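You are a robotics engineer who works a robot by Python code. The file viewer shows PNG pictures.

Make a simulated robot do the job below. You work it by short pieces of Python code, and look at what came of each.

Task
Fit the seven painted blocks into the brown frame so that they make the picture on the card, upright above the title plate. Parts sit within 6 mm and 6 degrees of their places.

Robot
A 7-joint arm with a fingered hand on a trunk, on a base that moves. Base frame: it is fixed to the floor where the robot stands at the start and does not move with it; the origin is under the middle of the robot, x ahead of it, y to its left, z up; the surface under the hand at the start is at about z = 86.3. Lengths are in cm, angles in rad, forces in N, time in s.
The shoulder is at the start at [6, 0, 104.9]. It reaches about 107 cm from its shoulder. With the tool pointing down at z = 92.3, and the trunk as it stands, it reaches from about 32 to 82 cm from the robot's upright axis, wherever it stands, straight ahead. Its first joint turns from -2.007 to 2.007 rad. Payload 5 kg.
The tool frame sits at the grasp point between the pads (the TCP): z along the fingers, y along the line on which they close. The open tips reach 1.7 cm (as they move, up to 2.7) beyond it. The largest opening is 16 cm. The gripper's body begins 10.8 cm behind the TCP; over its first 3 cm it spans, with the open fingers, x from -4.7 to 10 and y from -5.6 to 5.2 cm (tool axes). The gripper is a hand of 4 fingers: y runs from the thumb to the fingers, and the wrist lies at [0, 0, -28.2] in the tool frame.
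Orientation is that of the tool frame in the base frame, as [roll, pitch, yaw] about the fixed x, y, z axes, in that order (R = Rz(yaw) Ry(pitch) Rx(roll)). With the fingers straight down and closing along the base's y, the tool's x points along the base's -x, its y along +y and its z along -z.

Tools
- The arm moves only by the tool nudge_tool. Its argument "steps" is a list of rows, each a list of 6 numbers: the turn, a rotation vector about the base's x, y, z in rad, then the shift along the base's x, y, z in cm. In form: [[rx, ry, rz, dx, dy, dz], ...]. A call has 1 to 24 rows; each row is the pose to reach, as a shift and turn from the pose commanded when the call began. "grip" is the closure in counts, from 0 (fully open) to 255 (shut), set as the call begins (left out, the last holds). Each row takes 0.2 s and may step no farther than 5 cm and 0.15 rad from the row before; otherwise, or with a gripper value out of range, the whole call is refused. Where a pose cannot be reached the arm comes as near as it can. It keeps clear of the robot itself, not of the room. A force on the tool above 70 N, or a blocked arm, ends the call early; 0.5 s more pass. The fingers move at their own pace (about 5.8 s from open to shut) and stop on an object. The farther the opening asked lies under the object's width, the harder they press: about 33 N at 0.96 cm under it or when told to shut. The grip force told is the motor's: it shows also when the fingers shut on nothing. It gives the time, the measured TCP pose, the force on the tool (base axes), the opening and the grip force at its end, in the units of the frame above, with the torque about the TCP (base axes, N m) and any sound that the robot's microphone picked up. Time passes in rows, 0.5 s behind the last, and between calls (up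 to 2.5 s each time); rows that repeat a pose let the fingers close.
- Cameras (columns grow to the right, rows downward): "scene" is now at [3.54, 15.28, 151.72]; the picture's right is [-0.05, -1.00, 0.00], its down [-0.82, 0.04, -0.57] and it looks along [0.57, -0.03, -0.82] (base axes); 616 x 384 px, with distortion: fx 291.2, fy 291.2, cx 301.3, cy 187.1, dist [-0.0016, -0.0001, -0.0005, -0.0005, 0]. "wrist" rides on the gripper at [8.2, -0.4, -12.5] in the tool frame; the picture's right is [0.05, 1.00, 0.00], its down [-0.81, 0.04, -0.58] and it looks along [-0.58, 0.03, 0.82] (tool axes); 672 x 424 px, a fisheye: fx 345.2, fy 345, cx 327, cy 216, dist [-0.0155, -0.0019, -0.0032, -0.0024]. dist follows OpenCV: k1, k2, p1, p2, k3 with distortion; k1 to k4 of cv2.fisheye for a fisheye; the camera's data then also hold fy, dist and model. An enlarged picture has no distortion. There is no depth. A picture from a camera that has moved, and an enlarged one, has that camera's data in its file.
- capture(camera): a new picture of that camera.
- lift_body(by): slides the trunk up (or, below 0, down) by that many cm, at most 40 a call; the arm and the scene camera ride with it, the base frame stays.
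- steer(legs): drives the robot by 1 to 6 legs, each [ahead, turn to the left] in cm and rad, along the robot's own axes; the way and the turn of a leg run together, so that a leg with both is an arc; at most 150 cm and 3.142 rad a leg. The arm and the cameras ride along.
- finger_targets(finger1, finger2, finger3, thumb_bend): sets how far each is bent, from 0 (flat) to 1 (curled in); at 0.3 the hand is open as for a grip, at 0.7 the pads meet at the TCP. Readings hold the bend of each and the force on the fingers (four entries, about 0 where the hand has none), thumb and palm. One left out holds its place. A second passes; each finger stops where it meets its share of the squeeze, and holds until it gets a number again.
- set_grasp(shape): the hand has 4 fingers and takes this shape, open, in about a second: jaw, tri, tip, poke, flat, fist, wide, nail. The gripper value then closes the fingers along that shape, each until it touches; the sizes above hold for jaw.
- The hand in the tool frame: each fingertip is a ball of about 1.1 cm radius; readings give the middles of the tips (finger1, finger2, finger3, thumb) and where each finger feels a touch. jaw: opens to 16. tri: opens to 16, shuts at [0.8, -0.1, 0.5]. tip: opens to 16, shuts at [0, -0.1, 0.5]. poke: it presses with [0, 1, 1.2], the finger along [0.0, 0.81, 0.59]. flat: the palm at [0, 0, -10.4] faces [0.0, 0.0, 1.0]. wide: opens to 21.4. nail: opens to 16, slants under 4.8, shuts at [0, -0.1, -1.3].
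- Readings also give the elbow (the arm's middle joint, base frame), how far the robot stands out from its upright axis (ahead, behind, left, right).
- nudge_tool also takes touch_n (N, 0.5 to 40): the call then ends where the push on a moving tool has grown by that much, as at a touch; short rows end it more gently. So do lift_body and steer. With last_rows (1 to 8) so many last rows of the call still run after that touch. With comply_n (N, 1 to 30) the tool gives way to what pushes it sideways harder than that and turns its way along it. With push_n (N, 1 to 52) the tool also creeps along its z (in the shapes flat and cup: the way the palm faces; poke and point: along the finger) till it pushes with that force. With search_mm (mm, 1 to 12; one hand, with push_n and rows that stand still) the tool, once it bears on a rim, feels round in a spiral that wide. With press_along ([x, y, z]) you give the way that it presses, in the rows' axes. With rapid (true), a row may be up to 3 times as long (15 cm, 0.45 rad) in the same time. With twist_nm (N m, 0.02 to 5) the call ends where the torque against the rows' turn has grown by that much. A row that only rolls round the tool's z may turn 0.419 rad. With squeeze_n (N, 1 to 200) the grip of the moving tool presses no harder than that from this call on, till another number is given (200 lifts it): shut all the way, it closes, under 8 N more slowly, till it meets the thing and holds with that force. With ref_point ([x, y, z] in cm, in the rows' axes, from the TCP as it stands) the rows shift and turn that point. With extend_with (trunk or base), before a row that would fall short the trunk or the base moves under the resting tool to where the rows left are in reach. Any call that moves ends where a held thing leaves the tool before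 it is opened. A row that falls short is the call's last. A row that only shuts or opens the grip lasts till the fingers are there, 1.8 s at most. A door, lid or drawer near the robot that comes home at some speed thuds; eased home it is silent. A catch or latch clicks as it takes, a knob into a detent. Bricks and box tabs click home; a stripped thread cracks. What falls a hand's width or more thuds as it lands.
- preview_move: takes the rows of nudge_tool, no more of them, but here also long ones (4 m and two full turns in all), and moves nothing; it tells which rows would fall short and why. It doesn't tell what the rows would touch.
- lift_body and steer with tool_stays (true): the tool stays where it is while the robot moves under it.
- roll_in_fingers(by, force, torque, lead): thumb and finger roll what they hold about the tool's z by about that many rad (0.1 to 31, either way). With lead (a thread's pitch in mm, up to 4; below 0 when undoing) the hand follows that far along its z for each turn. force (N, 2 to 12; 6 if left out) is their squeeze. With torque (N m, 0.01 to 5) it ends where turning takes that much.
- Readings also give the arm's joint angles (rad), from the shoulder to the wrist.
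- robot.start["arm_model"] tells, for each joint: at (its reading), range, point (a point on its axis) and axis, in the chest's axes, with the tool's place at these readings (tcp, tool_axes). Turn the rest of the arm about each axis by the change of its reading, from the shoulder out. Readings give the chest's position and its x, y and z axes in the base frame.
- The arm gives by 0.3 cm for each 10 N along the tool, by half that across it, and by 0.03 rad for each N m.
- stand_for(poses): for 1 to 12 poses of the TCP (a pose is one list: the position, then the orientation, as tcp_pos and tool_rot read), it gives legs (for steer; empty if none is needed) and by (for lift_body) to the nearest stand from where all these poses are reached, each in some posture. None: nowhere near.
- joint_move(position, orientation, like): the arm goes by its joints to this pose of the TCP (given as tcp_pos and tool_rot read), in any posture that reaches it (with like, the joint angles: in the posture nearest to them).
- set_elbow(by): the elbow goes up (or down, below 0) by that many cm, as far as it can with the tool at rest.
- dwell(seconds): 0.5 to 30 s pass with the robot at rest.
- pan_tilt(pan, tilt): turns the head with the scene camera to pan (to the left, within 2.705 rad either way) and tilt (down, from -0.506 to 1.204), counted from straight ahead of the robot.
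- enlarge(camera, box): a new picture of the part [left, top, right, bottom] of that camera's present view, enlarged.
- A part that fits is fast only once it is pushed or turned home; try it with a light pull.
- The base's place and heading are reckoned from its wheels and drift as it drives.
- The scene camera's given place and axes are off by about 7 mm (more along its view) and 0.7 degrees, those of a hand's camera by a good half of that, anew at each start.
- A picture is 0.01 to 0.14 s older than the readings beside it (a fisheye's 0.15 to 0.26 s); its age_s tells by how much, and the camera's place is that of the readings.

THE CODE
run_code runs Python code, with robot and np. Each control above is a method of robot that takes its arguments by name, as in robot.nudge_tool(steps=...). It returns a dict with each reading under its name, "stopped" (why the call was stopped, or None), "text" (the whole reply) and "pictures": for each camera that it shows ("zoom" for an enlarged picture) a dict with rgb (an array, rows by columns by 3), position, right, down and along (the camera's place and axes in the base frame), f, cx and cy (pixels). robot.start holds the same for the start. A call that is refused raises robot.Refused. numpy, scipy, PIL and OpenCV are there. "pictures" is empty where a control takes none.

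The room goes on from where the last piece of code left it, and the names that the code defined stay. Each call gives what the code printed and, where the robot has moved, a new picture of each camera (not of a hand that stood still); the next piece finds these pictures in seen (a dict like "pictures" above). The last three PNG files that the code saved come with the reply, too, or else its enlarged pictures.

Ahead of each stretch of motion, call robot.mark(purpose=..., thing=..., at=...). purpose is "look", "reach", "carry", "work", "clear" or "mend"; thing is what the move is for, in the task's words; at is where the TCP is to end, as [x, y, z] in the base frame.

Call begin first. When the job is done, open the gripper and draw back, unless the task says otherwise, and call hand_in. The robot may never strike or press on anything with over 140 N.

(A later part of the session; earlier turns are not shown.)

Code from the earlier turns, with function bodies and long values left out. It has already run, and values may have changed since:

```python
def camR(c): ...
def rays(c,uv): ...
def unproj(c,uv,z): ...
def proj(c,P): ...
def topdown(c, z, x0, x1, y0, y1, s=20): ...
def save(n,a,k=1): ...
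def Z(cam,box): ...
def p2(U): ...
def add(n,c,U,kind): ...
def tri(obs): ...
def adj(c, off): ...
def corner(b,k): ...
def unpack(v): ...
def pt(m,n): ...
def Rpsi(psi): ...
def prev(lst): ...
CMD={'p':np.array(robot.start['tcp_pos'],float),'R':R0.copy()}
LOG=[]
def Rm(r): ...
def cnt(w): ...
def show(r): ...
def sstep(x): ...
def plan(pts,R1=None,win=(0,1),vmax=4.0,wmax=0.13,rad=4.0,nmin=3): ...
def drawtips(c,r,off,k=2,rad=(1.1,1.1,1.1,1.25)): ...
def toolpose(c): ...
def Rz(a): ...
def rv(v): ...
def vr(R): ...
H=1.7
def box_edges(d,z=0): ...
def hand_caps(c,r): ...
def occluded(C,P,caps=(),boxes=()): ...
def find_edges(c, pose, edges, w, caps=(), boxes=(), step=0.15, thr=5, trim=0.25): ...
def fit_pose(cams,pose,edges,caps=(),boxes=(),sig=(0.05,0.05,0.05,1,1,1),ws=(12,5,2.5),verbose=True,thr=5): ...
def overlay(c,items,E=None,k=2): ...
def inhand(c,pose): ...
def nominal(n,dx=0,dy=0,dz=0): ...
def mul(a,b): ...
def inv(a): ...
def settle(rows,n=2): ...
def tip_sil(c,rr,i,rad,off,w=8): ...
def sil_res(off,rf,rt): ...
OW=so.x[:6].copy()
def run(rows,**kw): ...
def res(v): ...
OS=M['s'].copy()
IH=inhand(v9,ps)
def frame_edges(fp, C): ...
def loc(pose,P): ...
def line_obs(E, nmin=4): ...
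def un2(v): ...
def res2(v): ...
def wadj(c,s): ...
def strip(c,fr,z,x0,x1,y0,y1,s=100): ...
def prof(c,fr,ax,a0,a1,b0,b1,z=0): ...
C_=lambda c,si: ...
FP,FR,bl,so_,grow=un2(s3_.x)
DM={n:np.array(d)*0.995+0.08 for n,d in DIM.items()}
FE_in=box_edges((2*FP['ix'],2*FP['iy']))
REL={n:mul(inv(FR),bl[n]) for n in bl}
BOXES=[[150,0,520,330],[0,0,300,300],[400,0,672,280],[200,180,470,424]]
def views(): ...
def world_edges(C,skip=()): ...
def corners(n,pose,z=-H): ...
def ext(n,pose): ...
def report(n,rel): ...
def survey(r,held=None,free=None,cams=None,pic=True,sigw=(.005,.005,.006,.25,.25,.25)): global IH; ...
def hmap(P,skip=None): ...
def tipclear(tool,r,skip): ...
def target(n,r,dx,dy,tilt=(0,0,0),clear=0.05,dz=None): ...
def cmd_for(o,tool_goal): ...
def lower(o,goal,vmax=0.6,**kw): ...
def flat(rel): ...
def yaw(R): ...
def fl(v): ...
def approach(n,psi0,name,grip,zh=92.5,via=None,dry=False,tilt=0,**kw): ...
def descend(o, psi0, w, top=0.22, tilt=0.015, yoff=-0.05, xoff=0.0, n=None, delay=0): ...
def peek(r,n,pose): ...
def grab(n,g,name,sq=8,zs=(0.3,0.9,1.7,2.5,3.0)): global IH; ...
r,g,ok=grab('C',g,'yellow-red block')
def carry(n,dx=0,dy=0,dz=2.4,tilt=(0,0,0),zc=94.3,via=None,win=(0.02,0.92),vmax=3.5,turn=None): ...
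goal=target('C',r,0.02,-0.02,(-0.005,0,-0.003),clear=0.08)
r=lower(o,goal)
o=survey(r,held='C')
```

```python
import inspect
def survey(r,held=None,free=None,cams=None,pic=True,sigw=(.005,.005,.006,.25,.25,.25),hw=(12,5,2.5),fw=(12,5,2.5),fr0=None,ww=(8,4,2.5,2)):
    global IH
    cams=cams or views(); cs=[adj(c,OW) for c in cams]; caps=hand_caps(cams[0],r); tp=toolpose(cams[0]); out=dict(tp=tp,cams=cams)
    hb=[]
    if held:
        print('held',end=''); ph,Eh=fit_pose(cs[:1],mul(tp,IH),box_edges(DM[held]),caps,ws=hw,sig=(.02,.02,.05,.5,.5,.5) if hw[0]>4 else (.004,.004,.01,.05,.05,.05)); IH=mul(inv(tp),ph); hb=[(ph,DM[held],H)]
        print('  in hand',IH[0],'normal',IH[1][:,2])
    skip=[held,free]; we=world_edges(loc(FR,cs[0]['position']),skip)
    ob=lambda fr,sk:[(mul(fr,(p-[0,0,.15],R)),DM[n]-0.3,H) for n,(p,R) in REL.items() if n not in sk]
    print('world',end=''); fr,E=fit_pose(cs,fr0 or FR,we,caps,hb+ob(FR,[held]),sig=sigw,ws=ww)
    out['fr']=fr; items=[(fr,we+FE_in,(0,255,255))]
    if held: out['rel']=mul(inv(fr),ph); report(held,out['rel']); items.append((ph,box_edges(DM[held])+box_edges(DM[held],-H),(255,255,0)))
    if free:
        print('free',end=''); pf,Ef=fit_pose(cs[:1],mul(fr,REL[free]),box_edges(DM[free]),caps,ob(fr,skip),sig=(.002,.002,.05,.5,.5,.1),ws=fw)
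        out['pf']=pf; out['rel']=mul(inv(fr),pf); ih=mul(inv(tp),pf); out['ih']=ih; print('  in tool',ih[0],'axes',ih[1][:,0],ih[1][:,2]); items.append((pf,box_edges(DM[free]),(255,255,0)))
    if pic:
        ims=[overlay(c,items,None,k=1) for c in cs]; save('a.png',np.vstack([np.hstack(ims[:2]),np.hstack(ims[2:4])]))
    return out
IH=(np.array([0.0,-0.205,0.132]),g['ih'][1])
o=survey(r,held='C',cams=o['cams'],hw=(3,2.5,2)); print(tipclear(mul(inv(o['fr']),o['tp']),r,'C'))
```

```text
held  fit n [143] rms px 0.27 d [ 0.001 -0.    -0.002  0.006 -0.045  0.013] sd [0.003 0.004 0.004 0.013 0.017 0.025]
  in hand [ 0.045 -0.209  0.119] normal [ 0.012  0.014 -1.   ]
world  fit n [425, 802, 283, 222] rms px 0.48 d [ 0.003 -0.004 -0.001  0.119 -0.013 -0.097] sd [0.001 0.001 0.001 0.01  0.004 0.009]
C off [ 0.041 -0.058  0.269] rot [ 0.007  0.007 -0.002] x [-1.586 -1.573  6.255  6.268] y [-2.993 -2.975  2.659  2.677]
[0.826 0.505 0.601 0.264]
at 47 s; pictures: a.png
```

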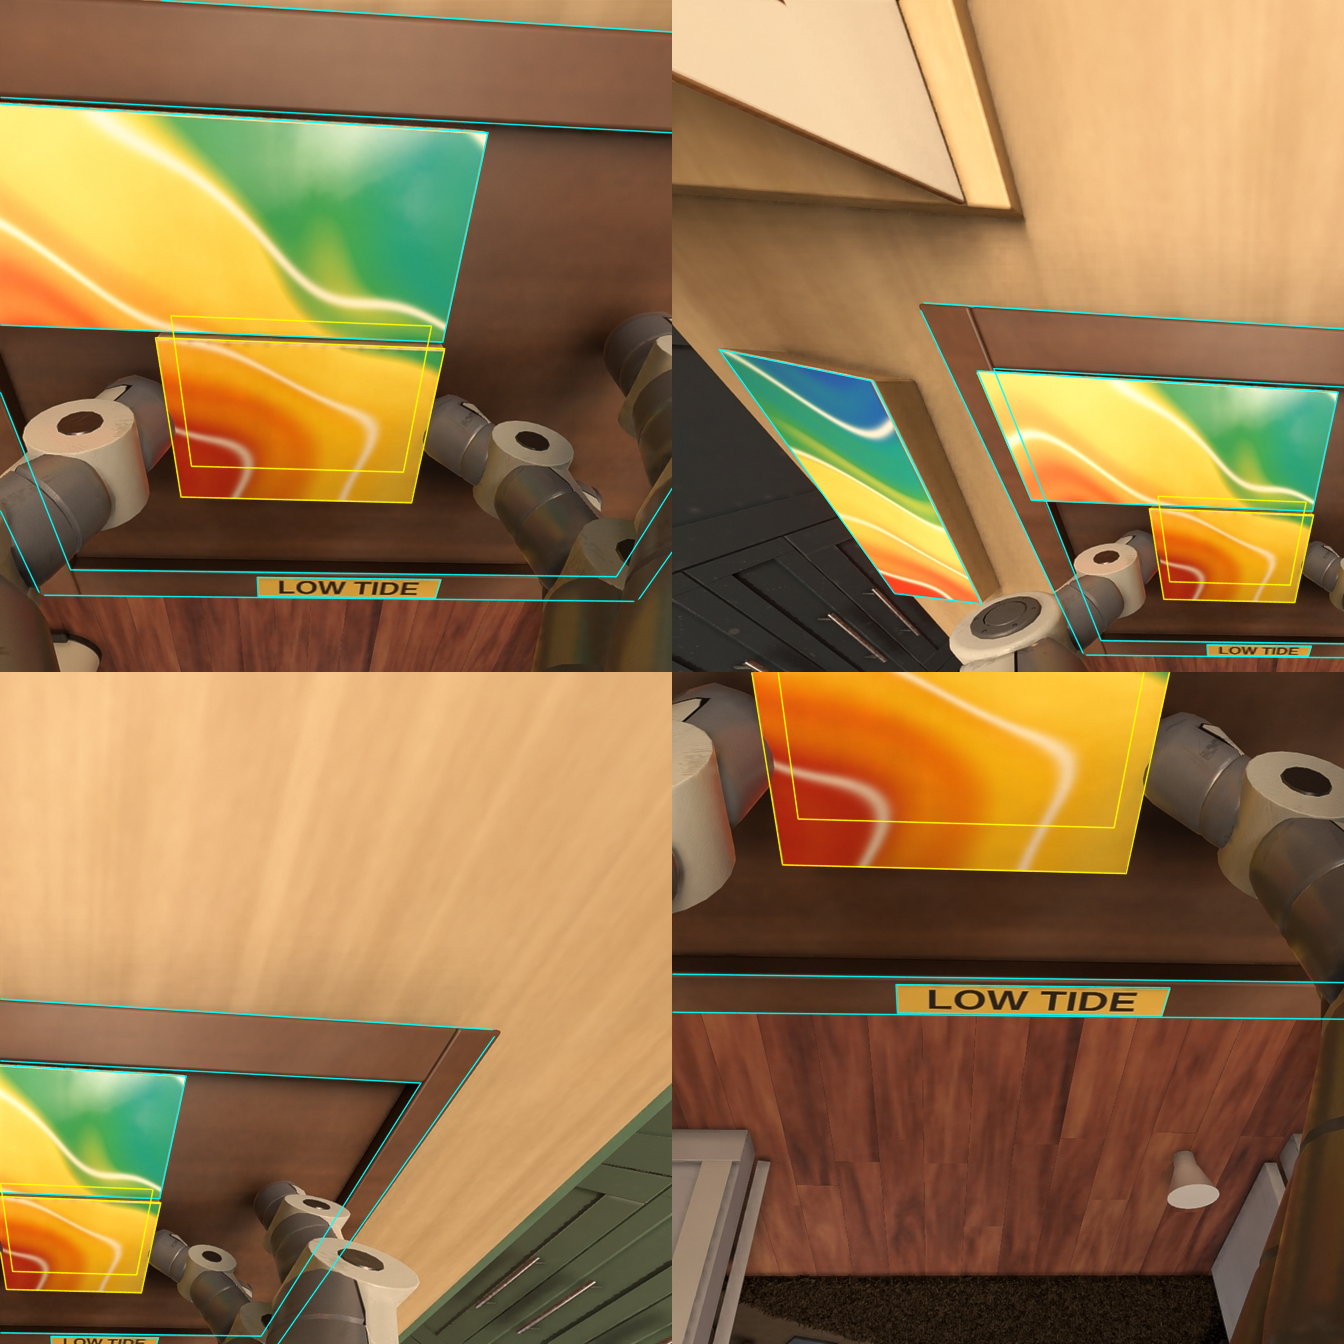

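```python
def release(n,name,w,pre=None):
    if pre is not None: run([pre])
    robot.mark(purpose='clear',thing=name,at=fl([CMD['p'][0],CMD['p'][1],95]))
    r=run([[0]*6],grip=cnt(w)); print(r['bend'])
    REL[n]=nominal(n)
    return r
r=release('C','yellow-red block',9.0,[0,0,0,-0.03,0.0,-0.16])
REL['C']=nominal('C',0.02,-0.06)
o=survey(r,free='C',fw=(4,3,2)); report('C',o['rel'])
```

```text
t 47.8 stop None tcp [53.57, 32.66, 90.39] cmd [53.625 32.722 90.156] drot [-0.002  0.005 -0.001]
 F [0.3, -0.2, 1.9] T [0.0, 0.03, -0.02] w 7.33 ff 8.0 [0.0, 8.1, 0.0, 0.0, 8.2, 0.1] tips [[3.09, 9.49, 0.36], [-0.06, 4.6, 0.63], [-2.94, 9.34, 0.55], [-0.06, -5.2, 0.42]]
 extra {'touch': [None, [-0.02, 3.77, 0.58], None, [-0.03, -4.12, 0.39]], "joints allow a turn about the tool's z of": [6.283, -0.175]}
t 48.7 stop None tcp [53.61, 32.77, 90.41] cmd [53.625 32.722 90.156] drot [-0.002  0.    -0.002]
 F [-2.1, 0.3, 2.6] T [-0.05, -0.16, 0.0] w 9.47 ff 8.8 [0.1, 0.2, 0.0, 0.0, 2.6, 0.1] tips [[3.06, 11.6, -0.82], [-0.06, 4.6, 0.63], [-3.0, 11.66, -0.84], [-0.06, -6.02, 0.5]]
 extra {'mean force': [-0.27, 0.5, 1.87], 'touch': [None, None, None, [0.02, -6.61, 1.89]], "joints allow a turn about the tool's z of": [6.283, -0.175]}
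[0.1, 0.52, 0.09, 0.42]
world  fit n [395, 818, 248, 221] rms px 0.49 d [ 0.004 -0.005 -0.001 -0.015 -0.005  0.24 ] sd [0.001 0.001 0.    0.008 0.004 0.009]
free  fit n [152] rms px 0.47 d [ 0.001  0.    -0.01  -0.045 -0.092  0.036] sd [0.002 0.002 0.005 0.012 0.023 0.029]
  in tool [ 0.055 -0.175  0.113] axes [-1.    -0.004 -0.004] [ 0.004  0.017 -1.   ]
C off [-0.029 -0.149  0.036] rot [ 0.001  0.    -0.01 ] x [-1.678 -1.621  6.162  6.219] y [-3.114 -3.035  2.538  2.617]
at 49 s; pictures: scene, wrist, a.png
```

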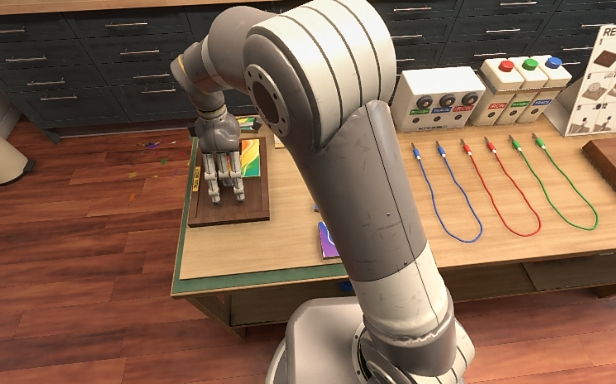

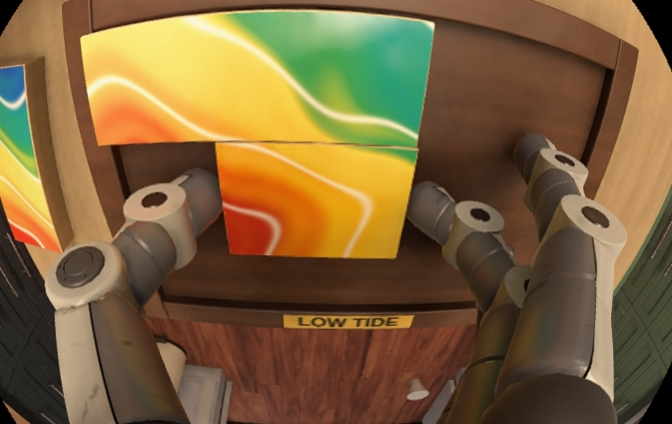

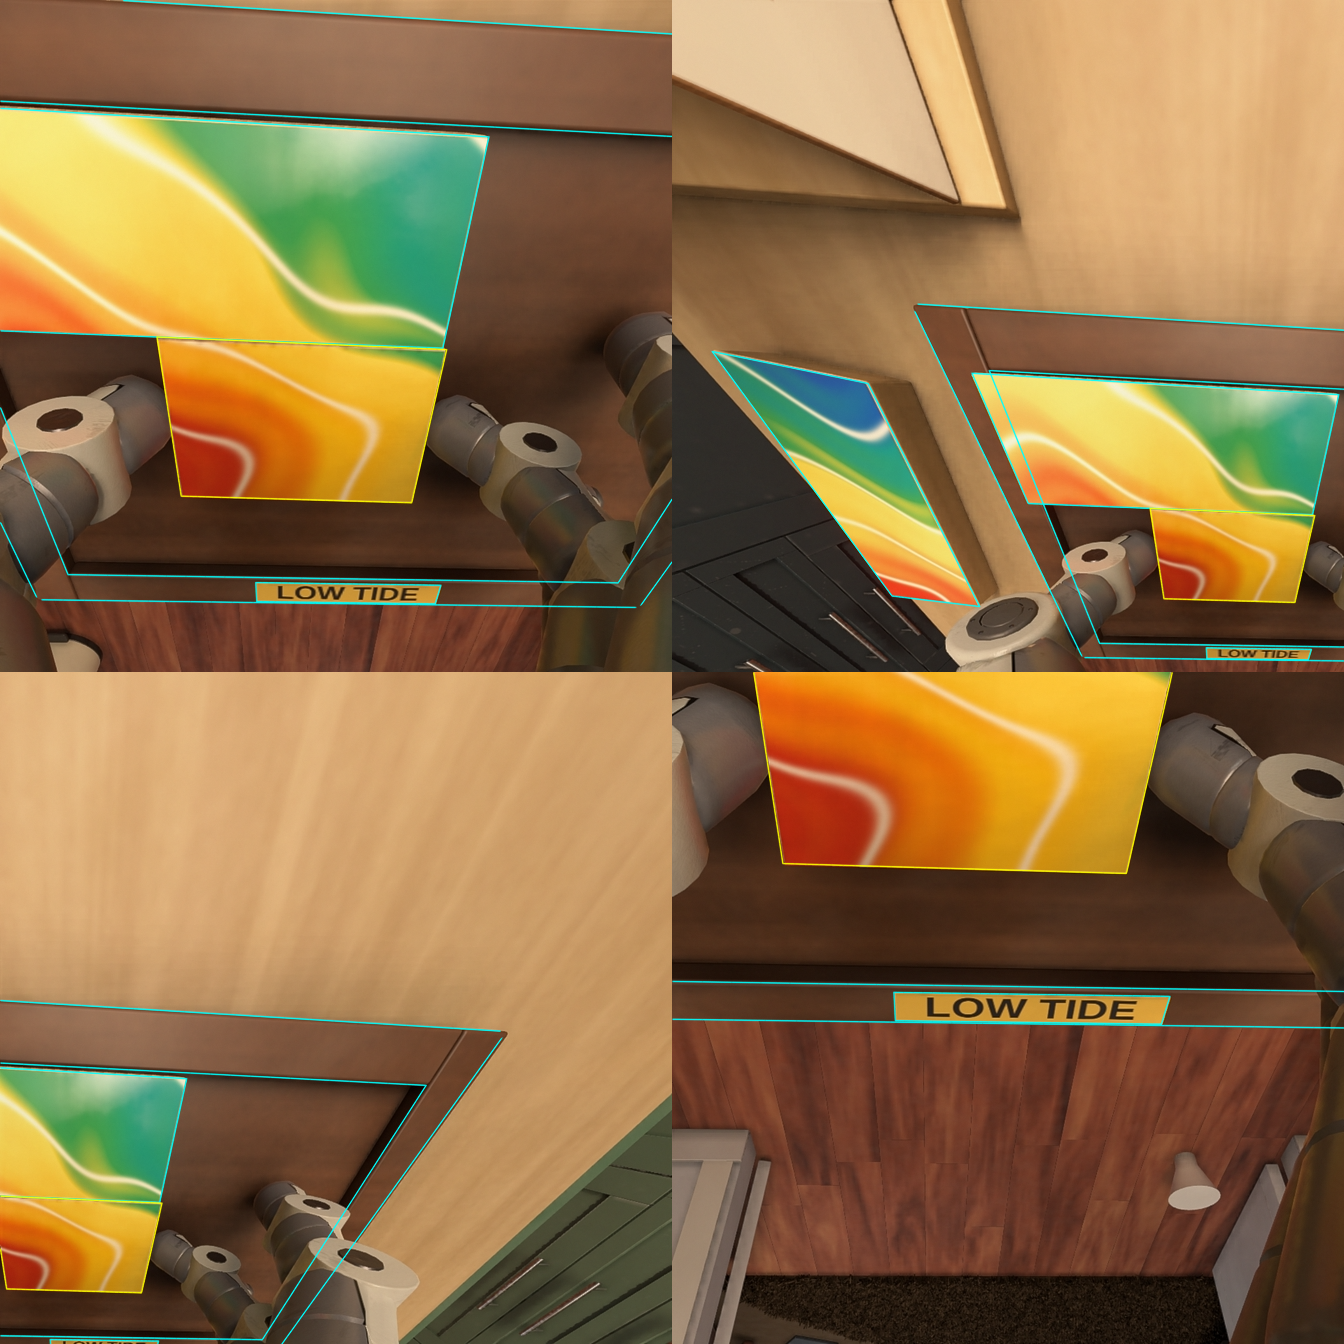

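```python
o=survey(r,free='C',fw=(4,3,2)); report('C',o['rel'])
c=Z('wrist',[190,60,450,280]); save('b.png',c['rgb'],2)
```

```text
world  fit n [396, 815, 252, 221] rms px 0.50 d [ 0.004 -0.005 -0.001 -0.014 -0.005  0.242] sd [0.001 0.001 0.    0.008 0.004 0.009]
free  fit n [150] rms px 0.48 d [ 0.001  0.    -0.01  -0.046 -0.093  0.035] sd [0.002 0.002 0.005 0.012 0.024 0.03 ]
  in tool [ 0.055 -0.175  0.112] axes [-1.    -0.003 -0.004] [ 0.004  0.017 -1.   ]
C off [-0.03  -0.15   0.035] rot [ 0.001  0.    -0.01 ] x [-1.678 -1.623  6.163  6.218] y [-3.114 -3.038  2.538  2.614]
at 49 s; pictures: a.png, b.png
```

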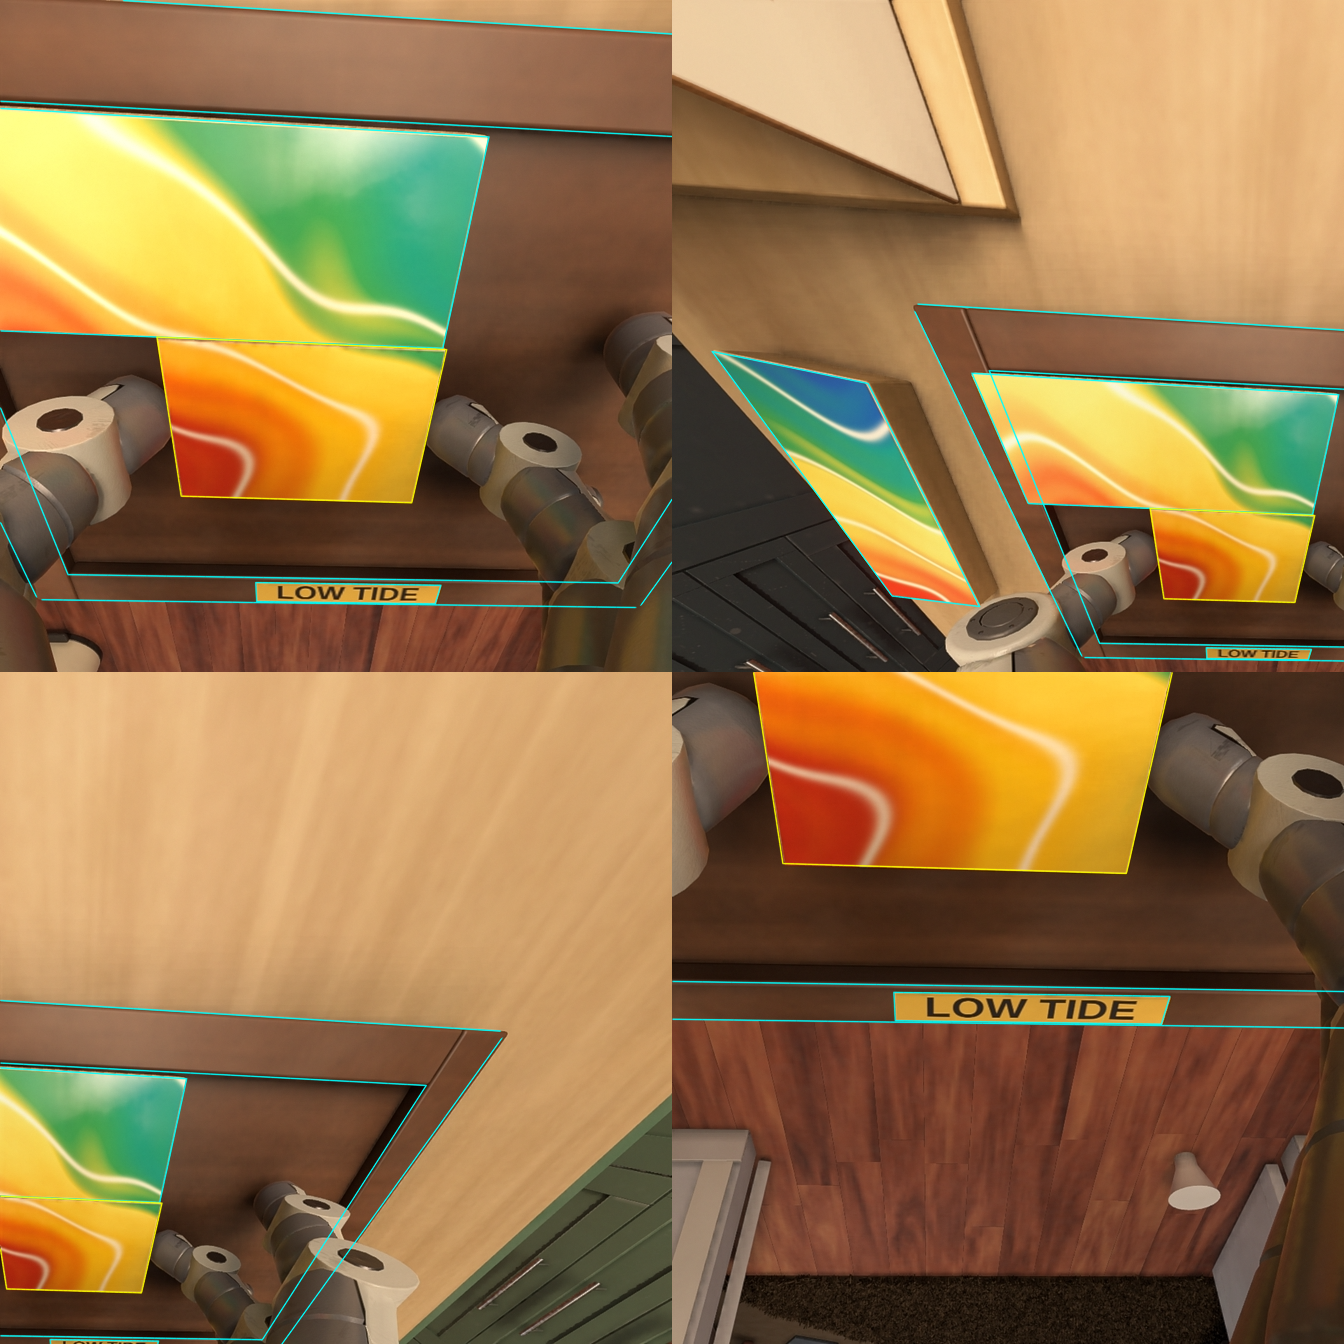

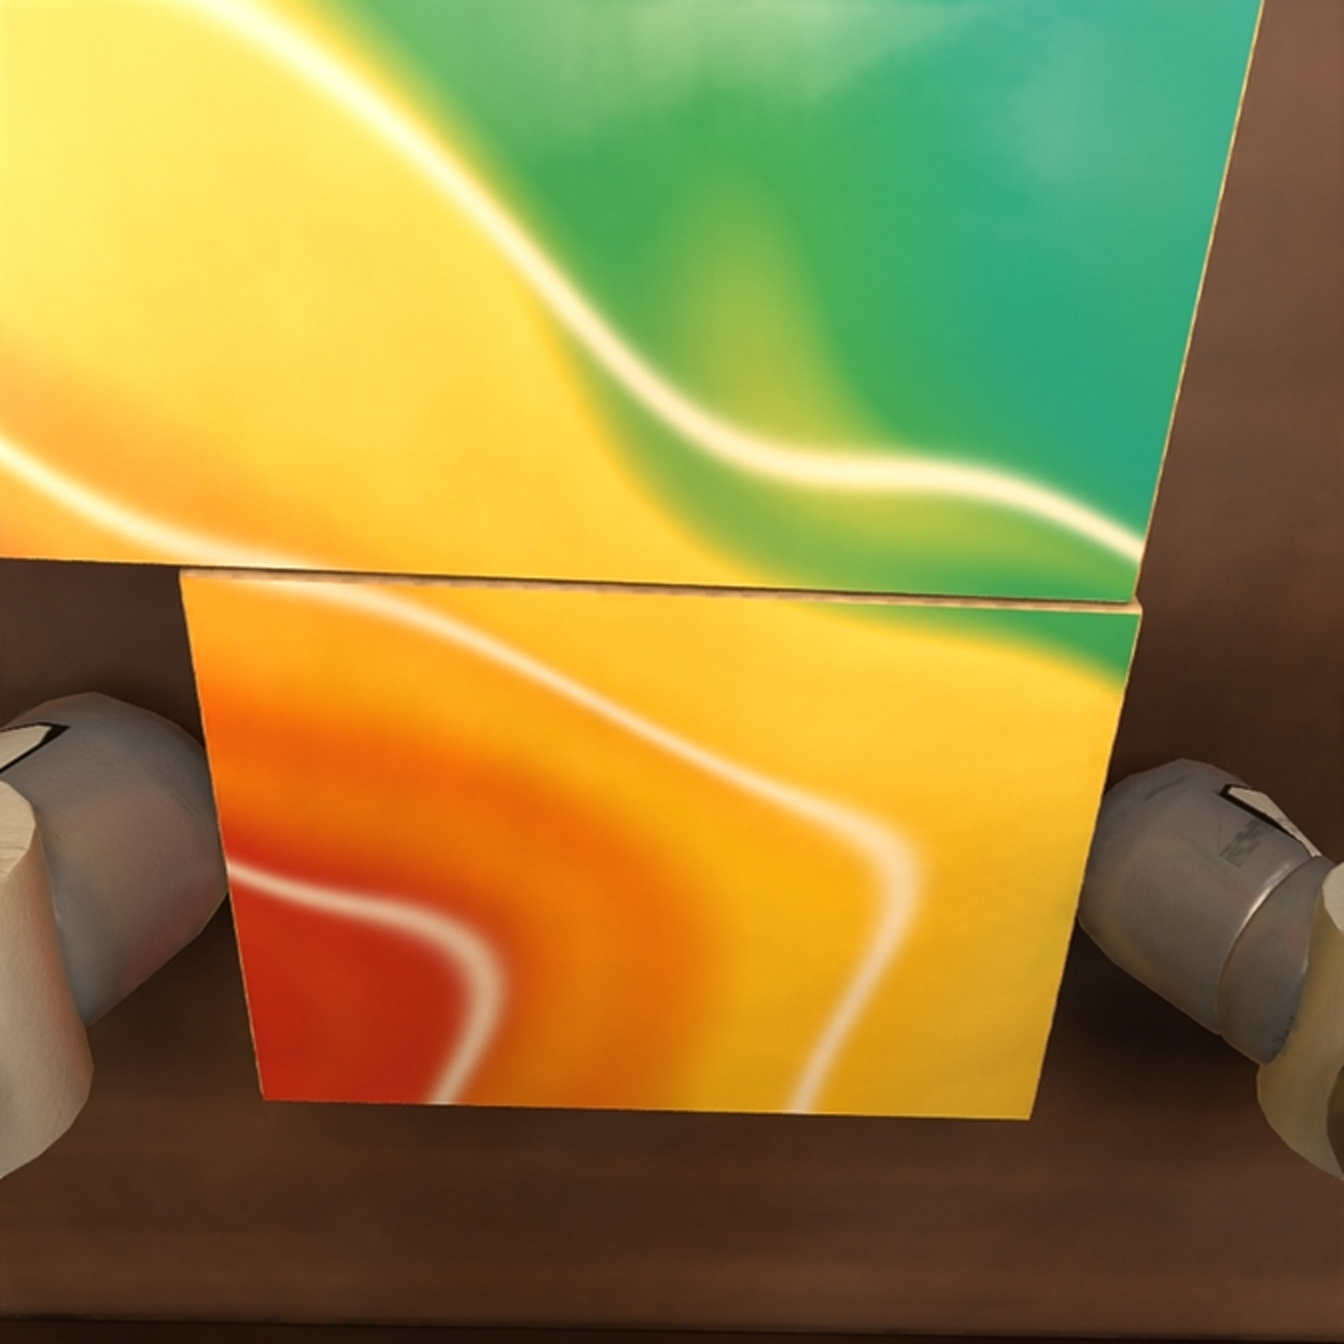

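```python
REL['C']=(nominal('C',-0.03,-0.11)[0],Rz(-0.007)@nominal('C')[1])
def approach(n,psi0,name,grip,zh=92.3,via=None,dry=False,tilt=0,zc=96.0,off=(0.15,0),pre=((0,0,0,0,0,0.15),),win=(0.08,0.92),ns=3,**kw):
    b=mul(FR,REL[n]); p=CMD['p']; tg=np.r_[b[0][:2]+off,zh]; Rg=Rpsi(psi0+yaw(b[1]))@rv([-tilt,0,0])
    rows=plan([[p[0],p[1],zc]]+(via or [])+[[tg[0],tg[1],zc],tg],Rg,win=win,rad=5,**kw)
    if pre: rows=np.vstack([pre,rows]); rows[1,5]=max(rows[1,5],0.4)
    print(len(rows),'rows')
    tx=robot.preview_move(steps=rows[:24].tolist())['text']; print(tx)
    if dry or not tx.startswith('every') or len(rows)>24: return rows
    robot.mark(purpose='reach',thing=name,at=fl([tg[0],tg[1],89.1]))
    return run(settle(rows,ns)[:24],grip=grip)
r=approach('E',0,'green-blue block',cnt(12.2),tilt=0.012)
o=survey(r,free='E'); print(o['rel'][0]-REL['E'][0],yaw(o['rel'][1])-yaw(REL['E'][1]))
sh=Z('scene',[185,130,287,194]); save('b.png',overlay(wadj(adj(sh,OS),so_[0]),[(mul(FR,REL[n]),box_edges(DM[n]),(0,255,255)) for n in 'CD']))
```

```text
21 rows
every row is in reach
fingertips at the last pose, as now bent (base frame): [[47.1, 17.4, 93.2], [50.4, 10.6, 91.7], [53.1, 17.7, 93.2], [50.9, 0.0, 91.7]]
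t 53.7 stop None tcp [50.56, 6.15, 92.4] cmd [50.658  5.962 92.3  ] drot [ 0.002  0.002 -0.   ]
 F [-0.4, -0.3, -0.4] T [0.01, 0.04, 0.0] w 11.92 ff 0.1 [0.0, 0.0, 0.0, 0.0, 0.0, 0.0] tips [[3.03, 12.46, -1.56], [0.06, 7.03, 0.57], [-2.95, 12.46, -1.53], [0.1, -7.22, 0.38]]
 extra {'mean force': [0.11, -0.32, 0.15], "joints allow a turn about the tool's z of": [6.283, -1.222]}
world  fit n [312, 348, 557, 202] rms px 0.41 d [-0.002 -0.006 -0.001  0.224 -0.032  0.177] sd [0.001 0.001 0.    0.011 0.006 0.012]
free  fit n [187] rms px 0.58 d [-0.     0.     0.006  0.025 -0.114 -0.028] sd [0.002 0.002 0.004 0.025 0.015 0.035]
  in tool [ 0.029 -0.322  3.332] axes [-1.     0.004 -0.006] [ 0.006  0.018 -1.   ]
[ 0.02  -0.115 -0.028] 0.005840600418565377
at 54 s; pictures: scene, wrist, a.png, b.png
```

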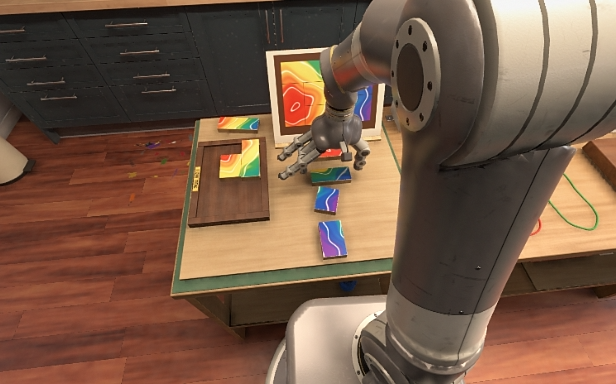

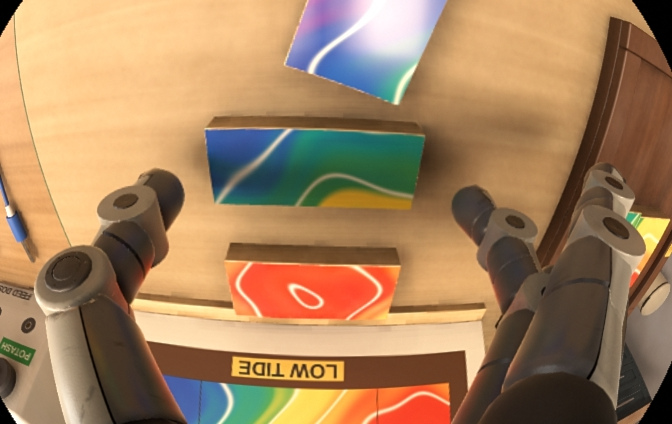

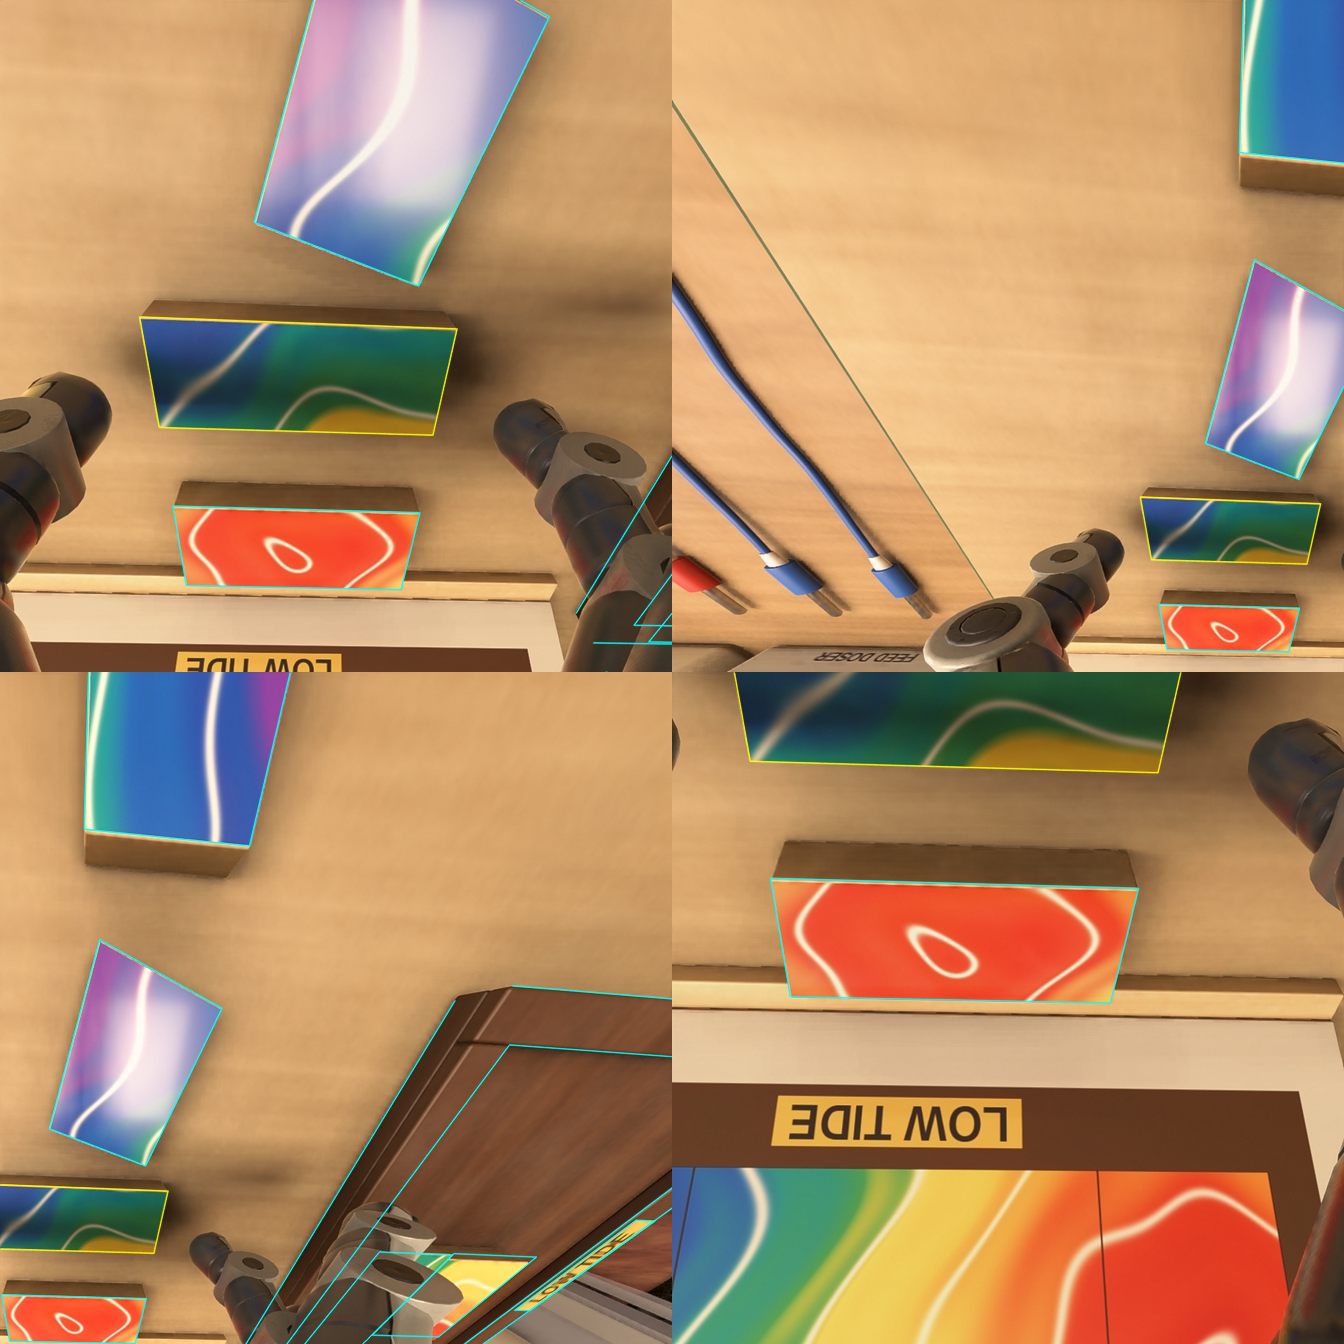

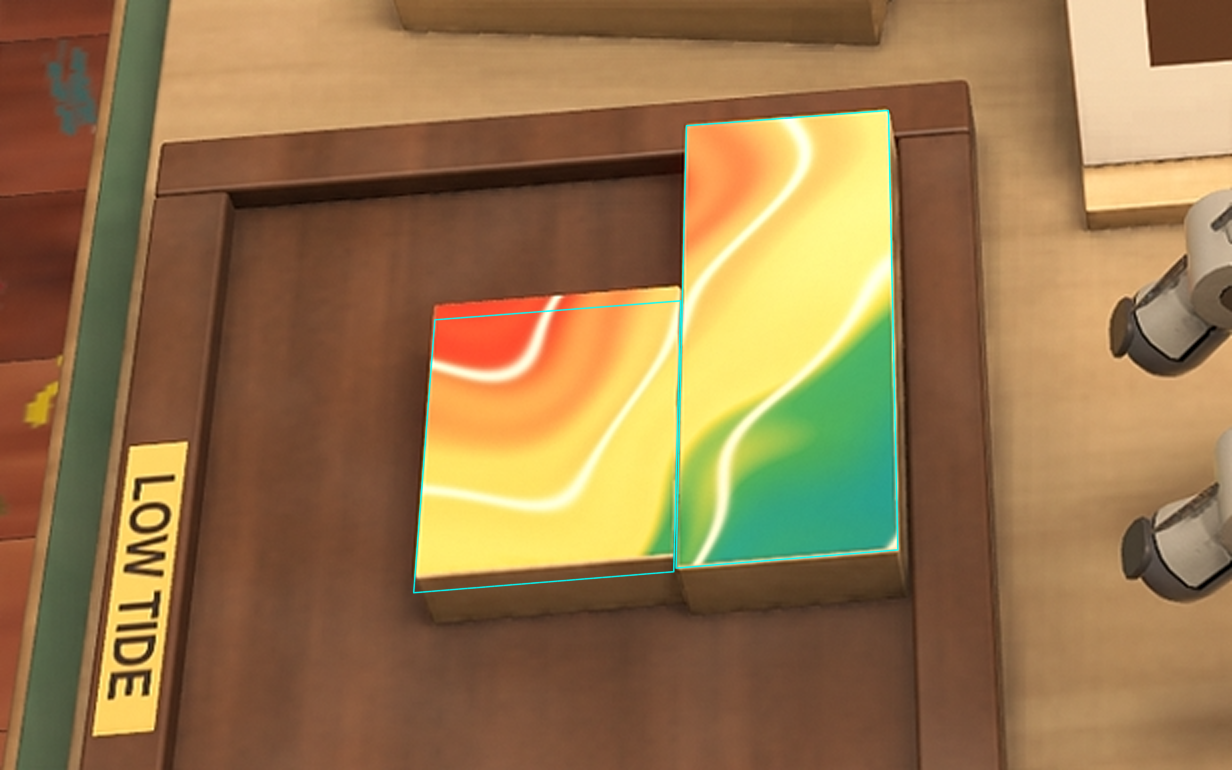

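```python
def scene_fit(ns,box=[185,130,287,194],ws=(10,5,2.5),upd=False,pic='b.png'):
    sh=Z('scene',box); c=wadj(adj(sh,OS),so_[0])
    ob=[(mul(FR,(p-[0,0,.15],R)),DM[n]-0.3,H) for n,(p,R) in REL.items()]
    fe=frame_edges(FP,loc(FR,c['position'])); fr,_=fit_pose([c],FR,fe,(),ob,sig=(.001,.001,.003,.2,.2,.03),ws=(6,3,2),verbose=False); out={}
    for n in ns:
        ps,_=fit_pose([c],mul(fr,REL[n]),box_edges(DM[n]),sig=(.001,.001,.05,.5,.5,.01),ws=ws,verbose=False); out[n]=mul(inv(fr),ps); report(n,out[n])
        if upd: REL[n]=flat(out[n])
    save(pic,overlay(c,[(mul(fr,out[n]),box_edges(DM[n]),(0,255,255)) for n in ns])); return out
REL['C']=(REL['C'][0]+[0.4,0,0],REL['C'][1]); q=scene_fit('CD',ws=(3,2,1.5)); REL['C']=flat(q['C'])
def descend(o,psi0,w=None,top=0.2,tilt=0.015,yoff=-0.1,xoff=0.0,n=None,delay=0,ns=3):
    pf=o['pf']; Rg=pf[1]@Rpsi(psi0)@rv([-tilt,0,0]); pg=pf[0]-Rg@[xoff,yoff,top]
    p,R=cmd_for(o,(pg,Rg)); d=p-CMD['p']; wv=vr(R@CMD['R'].T); print('move',d,wv)
    n=n or max(2,int(np.ceil(1.5*np.linalg.norm(d)/1.0))); t=np.arange(1,n+1)/n; a=sstep(t/0.6); b=sstep((t-delay)/(1-delay))
    return run(settle(np.c_[a[:,None]*wv,a*d[0],a*d[1],b*d[2]],ns),**({} if w is None else dict(grip=cnt(w))))
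r=descend(o,0)
g=peek(r,'E',o['pf'])
```

```text
C off [ 0.388 -0.101  0.   ] rot [ 0.    -0.    -0.002] x [-1.238 -1.227  6.603  6.614] y [-3.034 -3.019  2.618  2.633]
D off [-0.019 -0.055  0.001] rot [ 0.    -0.    -0.002] x [-1.631 -1.621 11.682 11.692] y [-7.997 -7.97  -3.141 -3.114]
move [-0.024 -0.172 -3.135] [-0.003 -0.006  0.004]
t 55.7 stop None tcp [50.69, 5.76, 89.16] cmd [50.634  5.789 89.165] drot [-0.001  0.003 -0.003]
 F [0.3, -0.4, 0.0] T [0.02, 0.02, -0.03] w 11.92 ff 0.1 [0.0, 0.1, 0.0, 0.0, 0.0, 0.0] tips [[3.03, 12.46, -1.56], [0.06, 7.03, 0.57], [-2.95, 12.46, -1.53], [0.1, -7.22, 0.38]]
 extra {'mean force': [-0.26, -0.05, 0.0], "joints allow a turn about the tool's z of": [6.283, -1.222]}
  fit n [182] rms px 0.37 d [-0.     0.017 -0.001 -0.004  0.002 -0.121] sd [0.008 0.006 0.006 0.019 0.022 0.027]
  in tool [-0.031 -0.008  0.215] x axis [-1.     0.003  0.014] normal [-0.014  0.008 -1.   ]
at 56 s; pictures: scene, wrist, b.png, a.png
```

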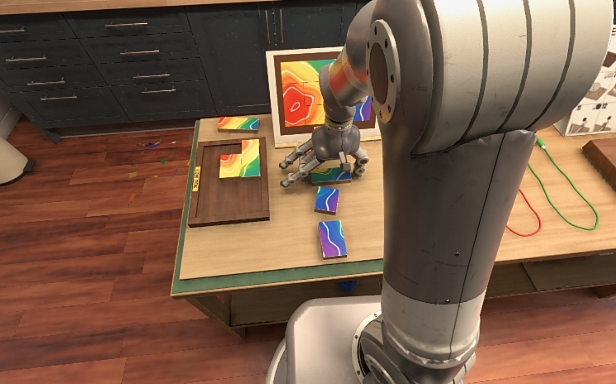

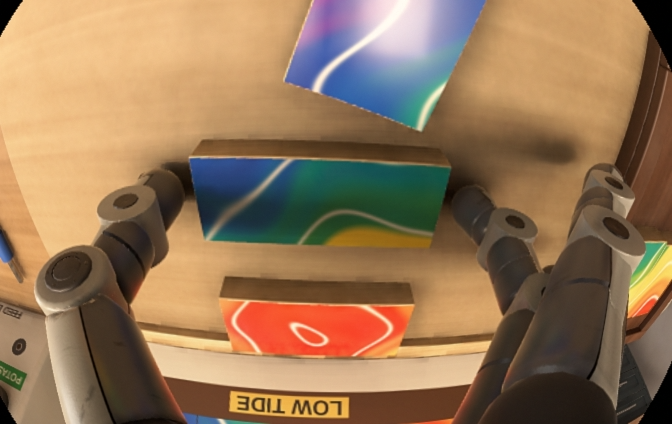

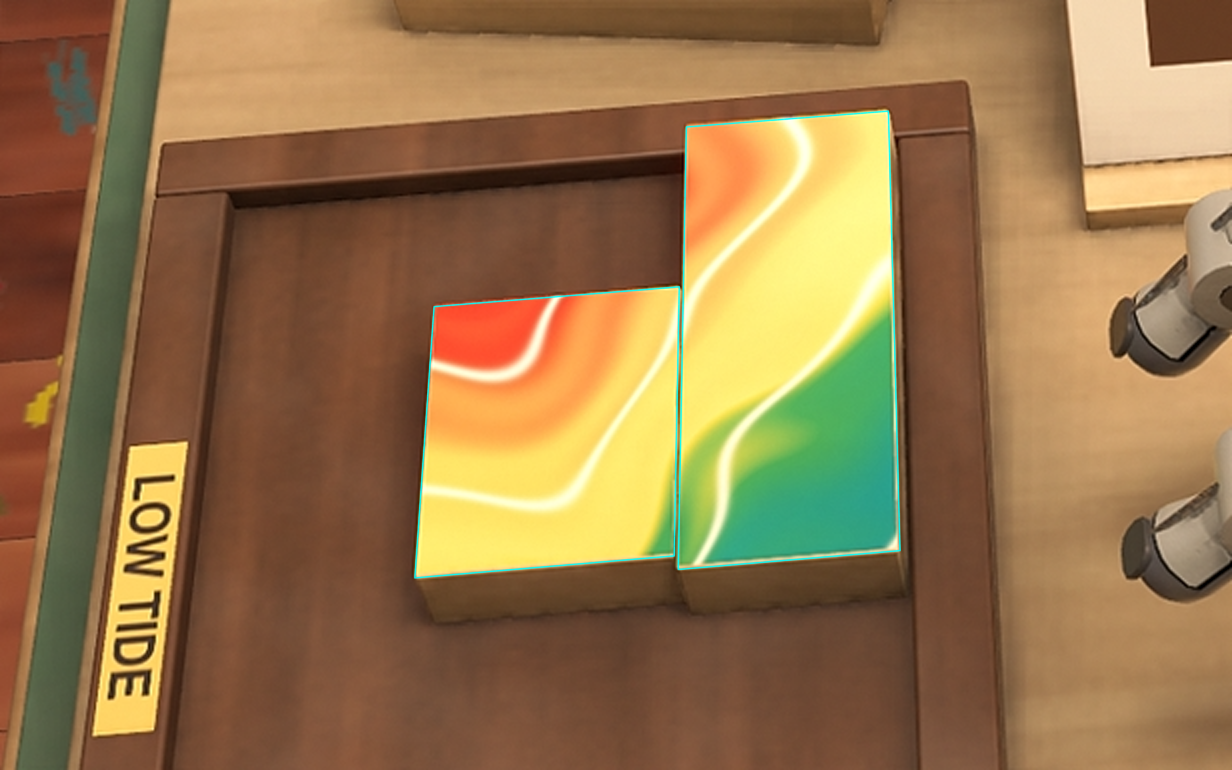

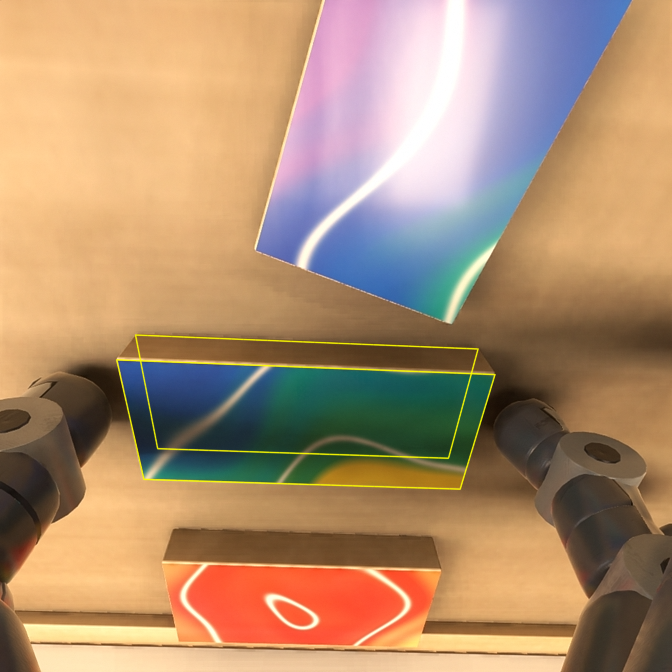

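```python
r=run([[0,0,0,0,0,-0.04]]*7,grip=cnt(10.05),squeeze_n=200); print(r['bend'])
g=peek(r,'E',o['pf']); IH=g['ih']
```

```text
t 58.6 stop None tcp [50.55, 5.89, 89.1] cmd [50.634  5.789 89.125] drot [-0.001  0.001 -0.003]
 F [-0.5, -0.8, 1.6] T [-0.09, -0.01, -0.01] w 10.14 ff 6.0 [0.0, 5.2, 0.0, 0.0, 5.4, 0.1] tips [[3.01, 11.1, -0.38], [0.02, 6.02, 0.58], [-2.98, 11.17, -0.33], [0.0, -6.58, 0.41]]
 extra {'mean force': [0.08, 0.1, 0.72], 'touch': [None, [-0.01, 5.22, 0.6], None, [-0.07, -5.47, 0.39]], "joints allow a turn about the tool's z of": [6.283, -1.222]}
[0.14, 0.45, 0.14, 0.44]
  fit n [162] rms px 0.40 d [-0.     0.016 -0.003 -0.112 -0.07  -0.045] sd [0.008 0.006 0.006 0.026 0.028 0.04 ]
  in tool [-0.004 -0.178  0.138] x axis [-1.     0.002  0.014] normal [-0.014  0.009 -1.   ]
at 59 s; pictures: scene, wrist, a.png
```

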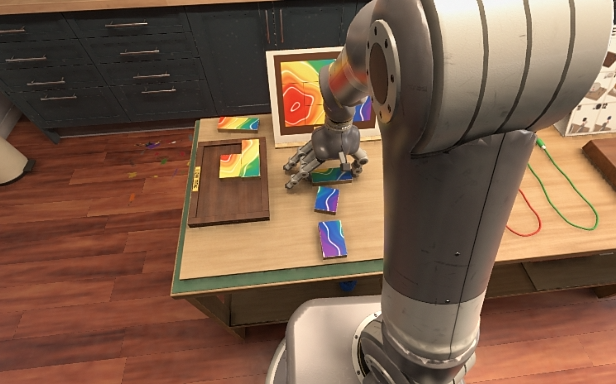

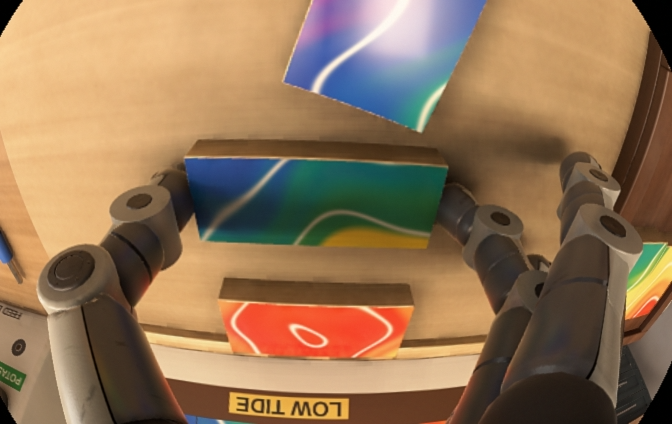

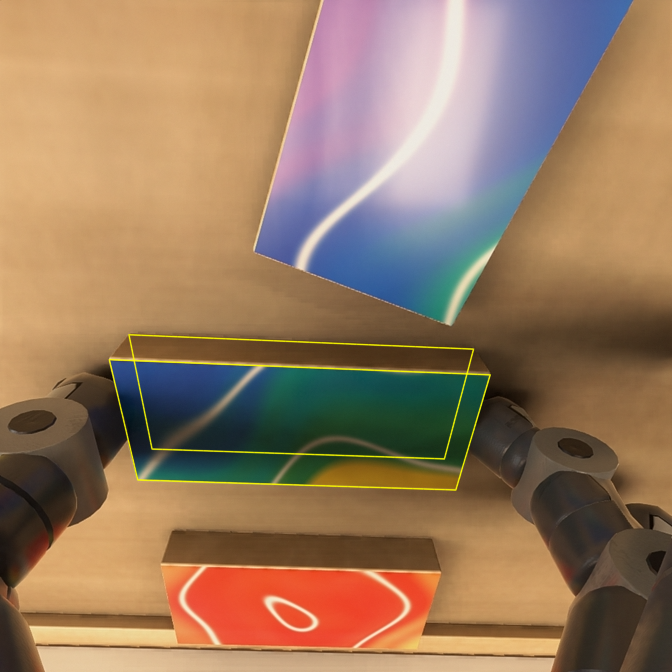

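```python
def lift(n,name,zs=(0.3,0.9,1.7,2.5,3.0)):
    global IH
    robot.mark(purpose='carry',thing=name,at=fl(mul(mul(FR,nominal(n,dz=0.4)),inv(IH))[0]))
    r=run([[0,0,0,0,0,z] for z in zs]); assert not r['stopped']
    ih0=IH; g=peek(r,n,mul(toolpose(Z('wrist',BOXES[0])),IH)); IH=g['ih']; assert np.linalg.norm(IH[0]-ih0[0])<0.2
    del REL[n]; return r
def carry(n,dx=0,dy=0,dz=2.4,tilt=(0,0,0),zc=94.3,via=None,win=(0.02,0.92),vmax=3.5):
    p0,R0_=nominal(n,dx,dy,dz); T=mul(mul(FR,(p0,rv(tilt)@R0_)),inv(IH)); T=(T[0]+[0.05,0,0.05],T[1])
    p=CMD['p']; d=T[0]-p
    rows=settle(plan([np.r_[(p+0.08*d)[:2],zc-.3]]+(via or [])+[np.r_[(p+0.92*d)[:2],zc],T[0]],T[1],win=win,rad=5,vmax=vmax),3); print(len(rows),'rows')
    tx=robot.preview_move(steps=rows[:24].tolist())['text']; print(tx)
    assert tx.startswith('every') and len(rows)<=24
    return run(rows)
def tipclear(tool,r,skip):
    out=[]
    g=np.array([(x,y) for x in np.linspace(-1,1,21) for y in np.linspace(-1,1,21) if x*x+y*y<1])
    for t,ra in zip(r['fingertips'],(1.2,1.2,1.2,1.38)):
        P=tool[0]+tool[1]@np.array(t); c=(P[2]-ra*np.sqrt(1-(g**2).sum(1))-hmap(P[:2]+0.85*ra*g,skip)).min()
        N=tool[0]+tool[1]@(np.array(t)+[0,0.6*np.sign(t[1]),ra]); out.append(min(c,N[2]-hmap(N,skip)[0]))
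    return np.array(out)
r=lift('E','green-blue block')
r=carry('E',dx=-0.1,dz=2.5,tilt=(-0.025,0,0))
o=survey(r,held='E'); print(r['bend'])
```

```text
t 60.1 stop None tcp [50.6, 5.66, 92.03] cmd [50.634  5.789 92.125] drot [-0.001  0.001 -0.003]
 F [0.4, -0.3, -0.2] T [-0.04, 0.0, -0.01] w 10.1 ff 3.7 [0.1, 3.6, 0.0, 0.0, 3.6, 0.1] tips [[3.01, 11.1, -0.38], [0.02, 6.02, 0.58], [-2.94, 11.01, -0.4], [0.0, -6.58, 0.41]]
 extra {'touch': [None, [0.03, 5.16, 0.65], None, [0.02, -5.49, 0.41]], "joints allow a turn about the tool's z of": [6.283, -1.222]}
  fit n [162] rms px 0.36 d [-0.001  0.003 -0.    -0.008  0.006  0.005] sd [0.008 0.006 0.006 0.025 0.026 0.038]
  in tool [ 0.004 -0.171  0.133] x axis [-1.     0.002  0.017] normal [-0.017  0.009 -1.   ]
13 rows
every row is in reach
fingertips at the last pose, as now bent (base frame): [[44.1, 41.2, 92.9], [47.3, 36.3, 92.1], [50.1, 41.4, 93.0], [47.9, 23.7, 92.4]]
t 62.8 stop None tcp [47.45, 30.25, 92.82] cmd [47.602 30.233 92.797] drot [ 0.004 -0.003  0.004]
 F [-0.6, -0.1, -0.1] T [0.03, -0.04, -0.02] w 10.09 ff 3.4 [0.1, 3.6, 0.0, 0.0, 3.6, 0.1] tips [[3.0, 11.24, -0.54], [0.02, 6.02, 0.58], [-2.94, 11.01, -0.4], [0.0, -6.58, 0.41]]
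 extra {'mean force': [0.26, 0.08, -0.4], 'touch': [None, [-0.01, 5.29, 0.6], None, [-0.02, -5.46, 0.43]], "joints allow a turn about the tool's z of": [6.109, -1.745]}
held  fit n [161] rms px 0.29 d [ 0.002  0.005  0.001 -0.013 -0.007  0.022] sd [0.01  0.007 0.007 0.024 0.029 0.035]
  in hand [ 0.017 -0.178  0.111] normal [-0.021  0.007 -1.   ]
world  fit n [710, 694, 308, 716] rms px 0.41 d [-0.    -0.004  0.001  0.191 -0.036  0.224] sd [0.001 0.001 0.    0.004 0.004 0.007]
E off [-0.148  0.068  2.504] rot [-0.019  0.007  0.003] x [-6.293 -6.261 -1.935 -1.903] y [-7.851 -7.839  2.774  2.787]
[0.13, 0.45, 0.14, 0.44]
at 63 s; pictures: scene, wrist, a.png
```

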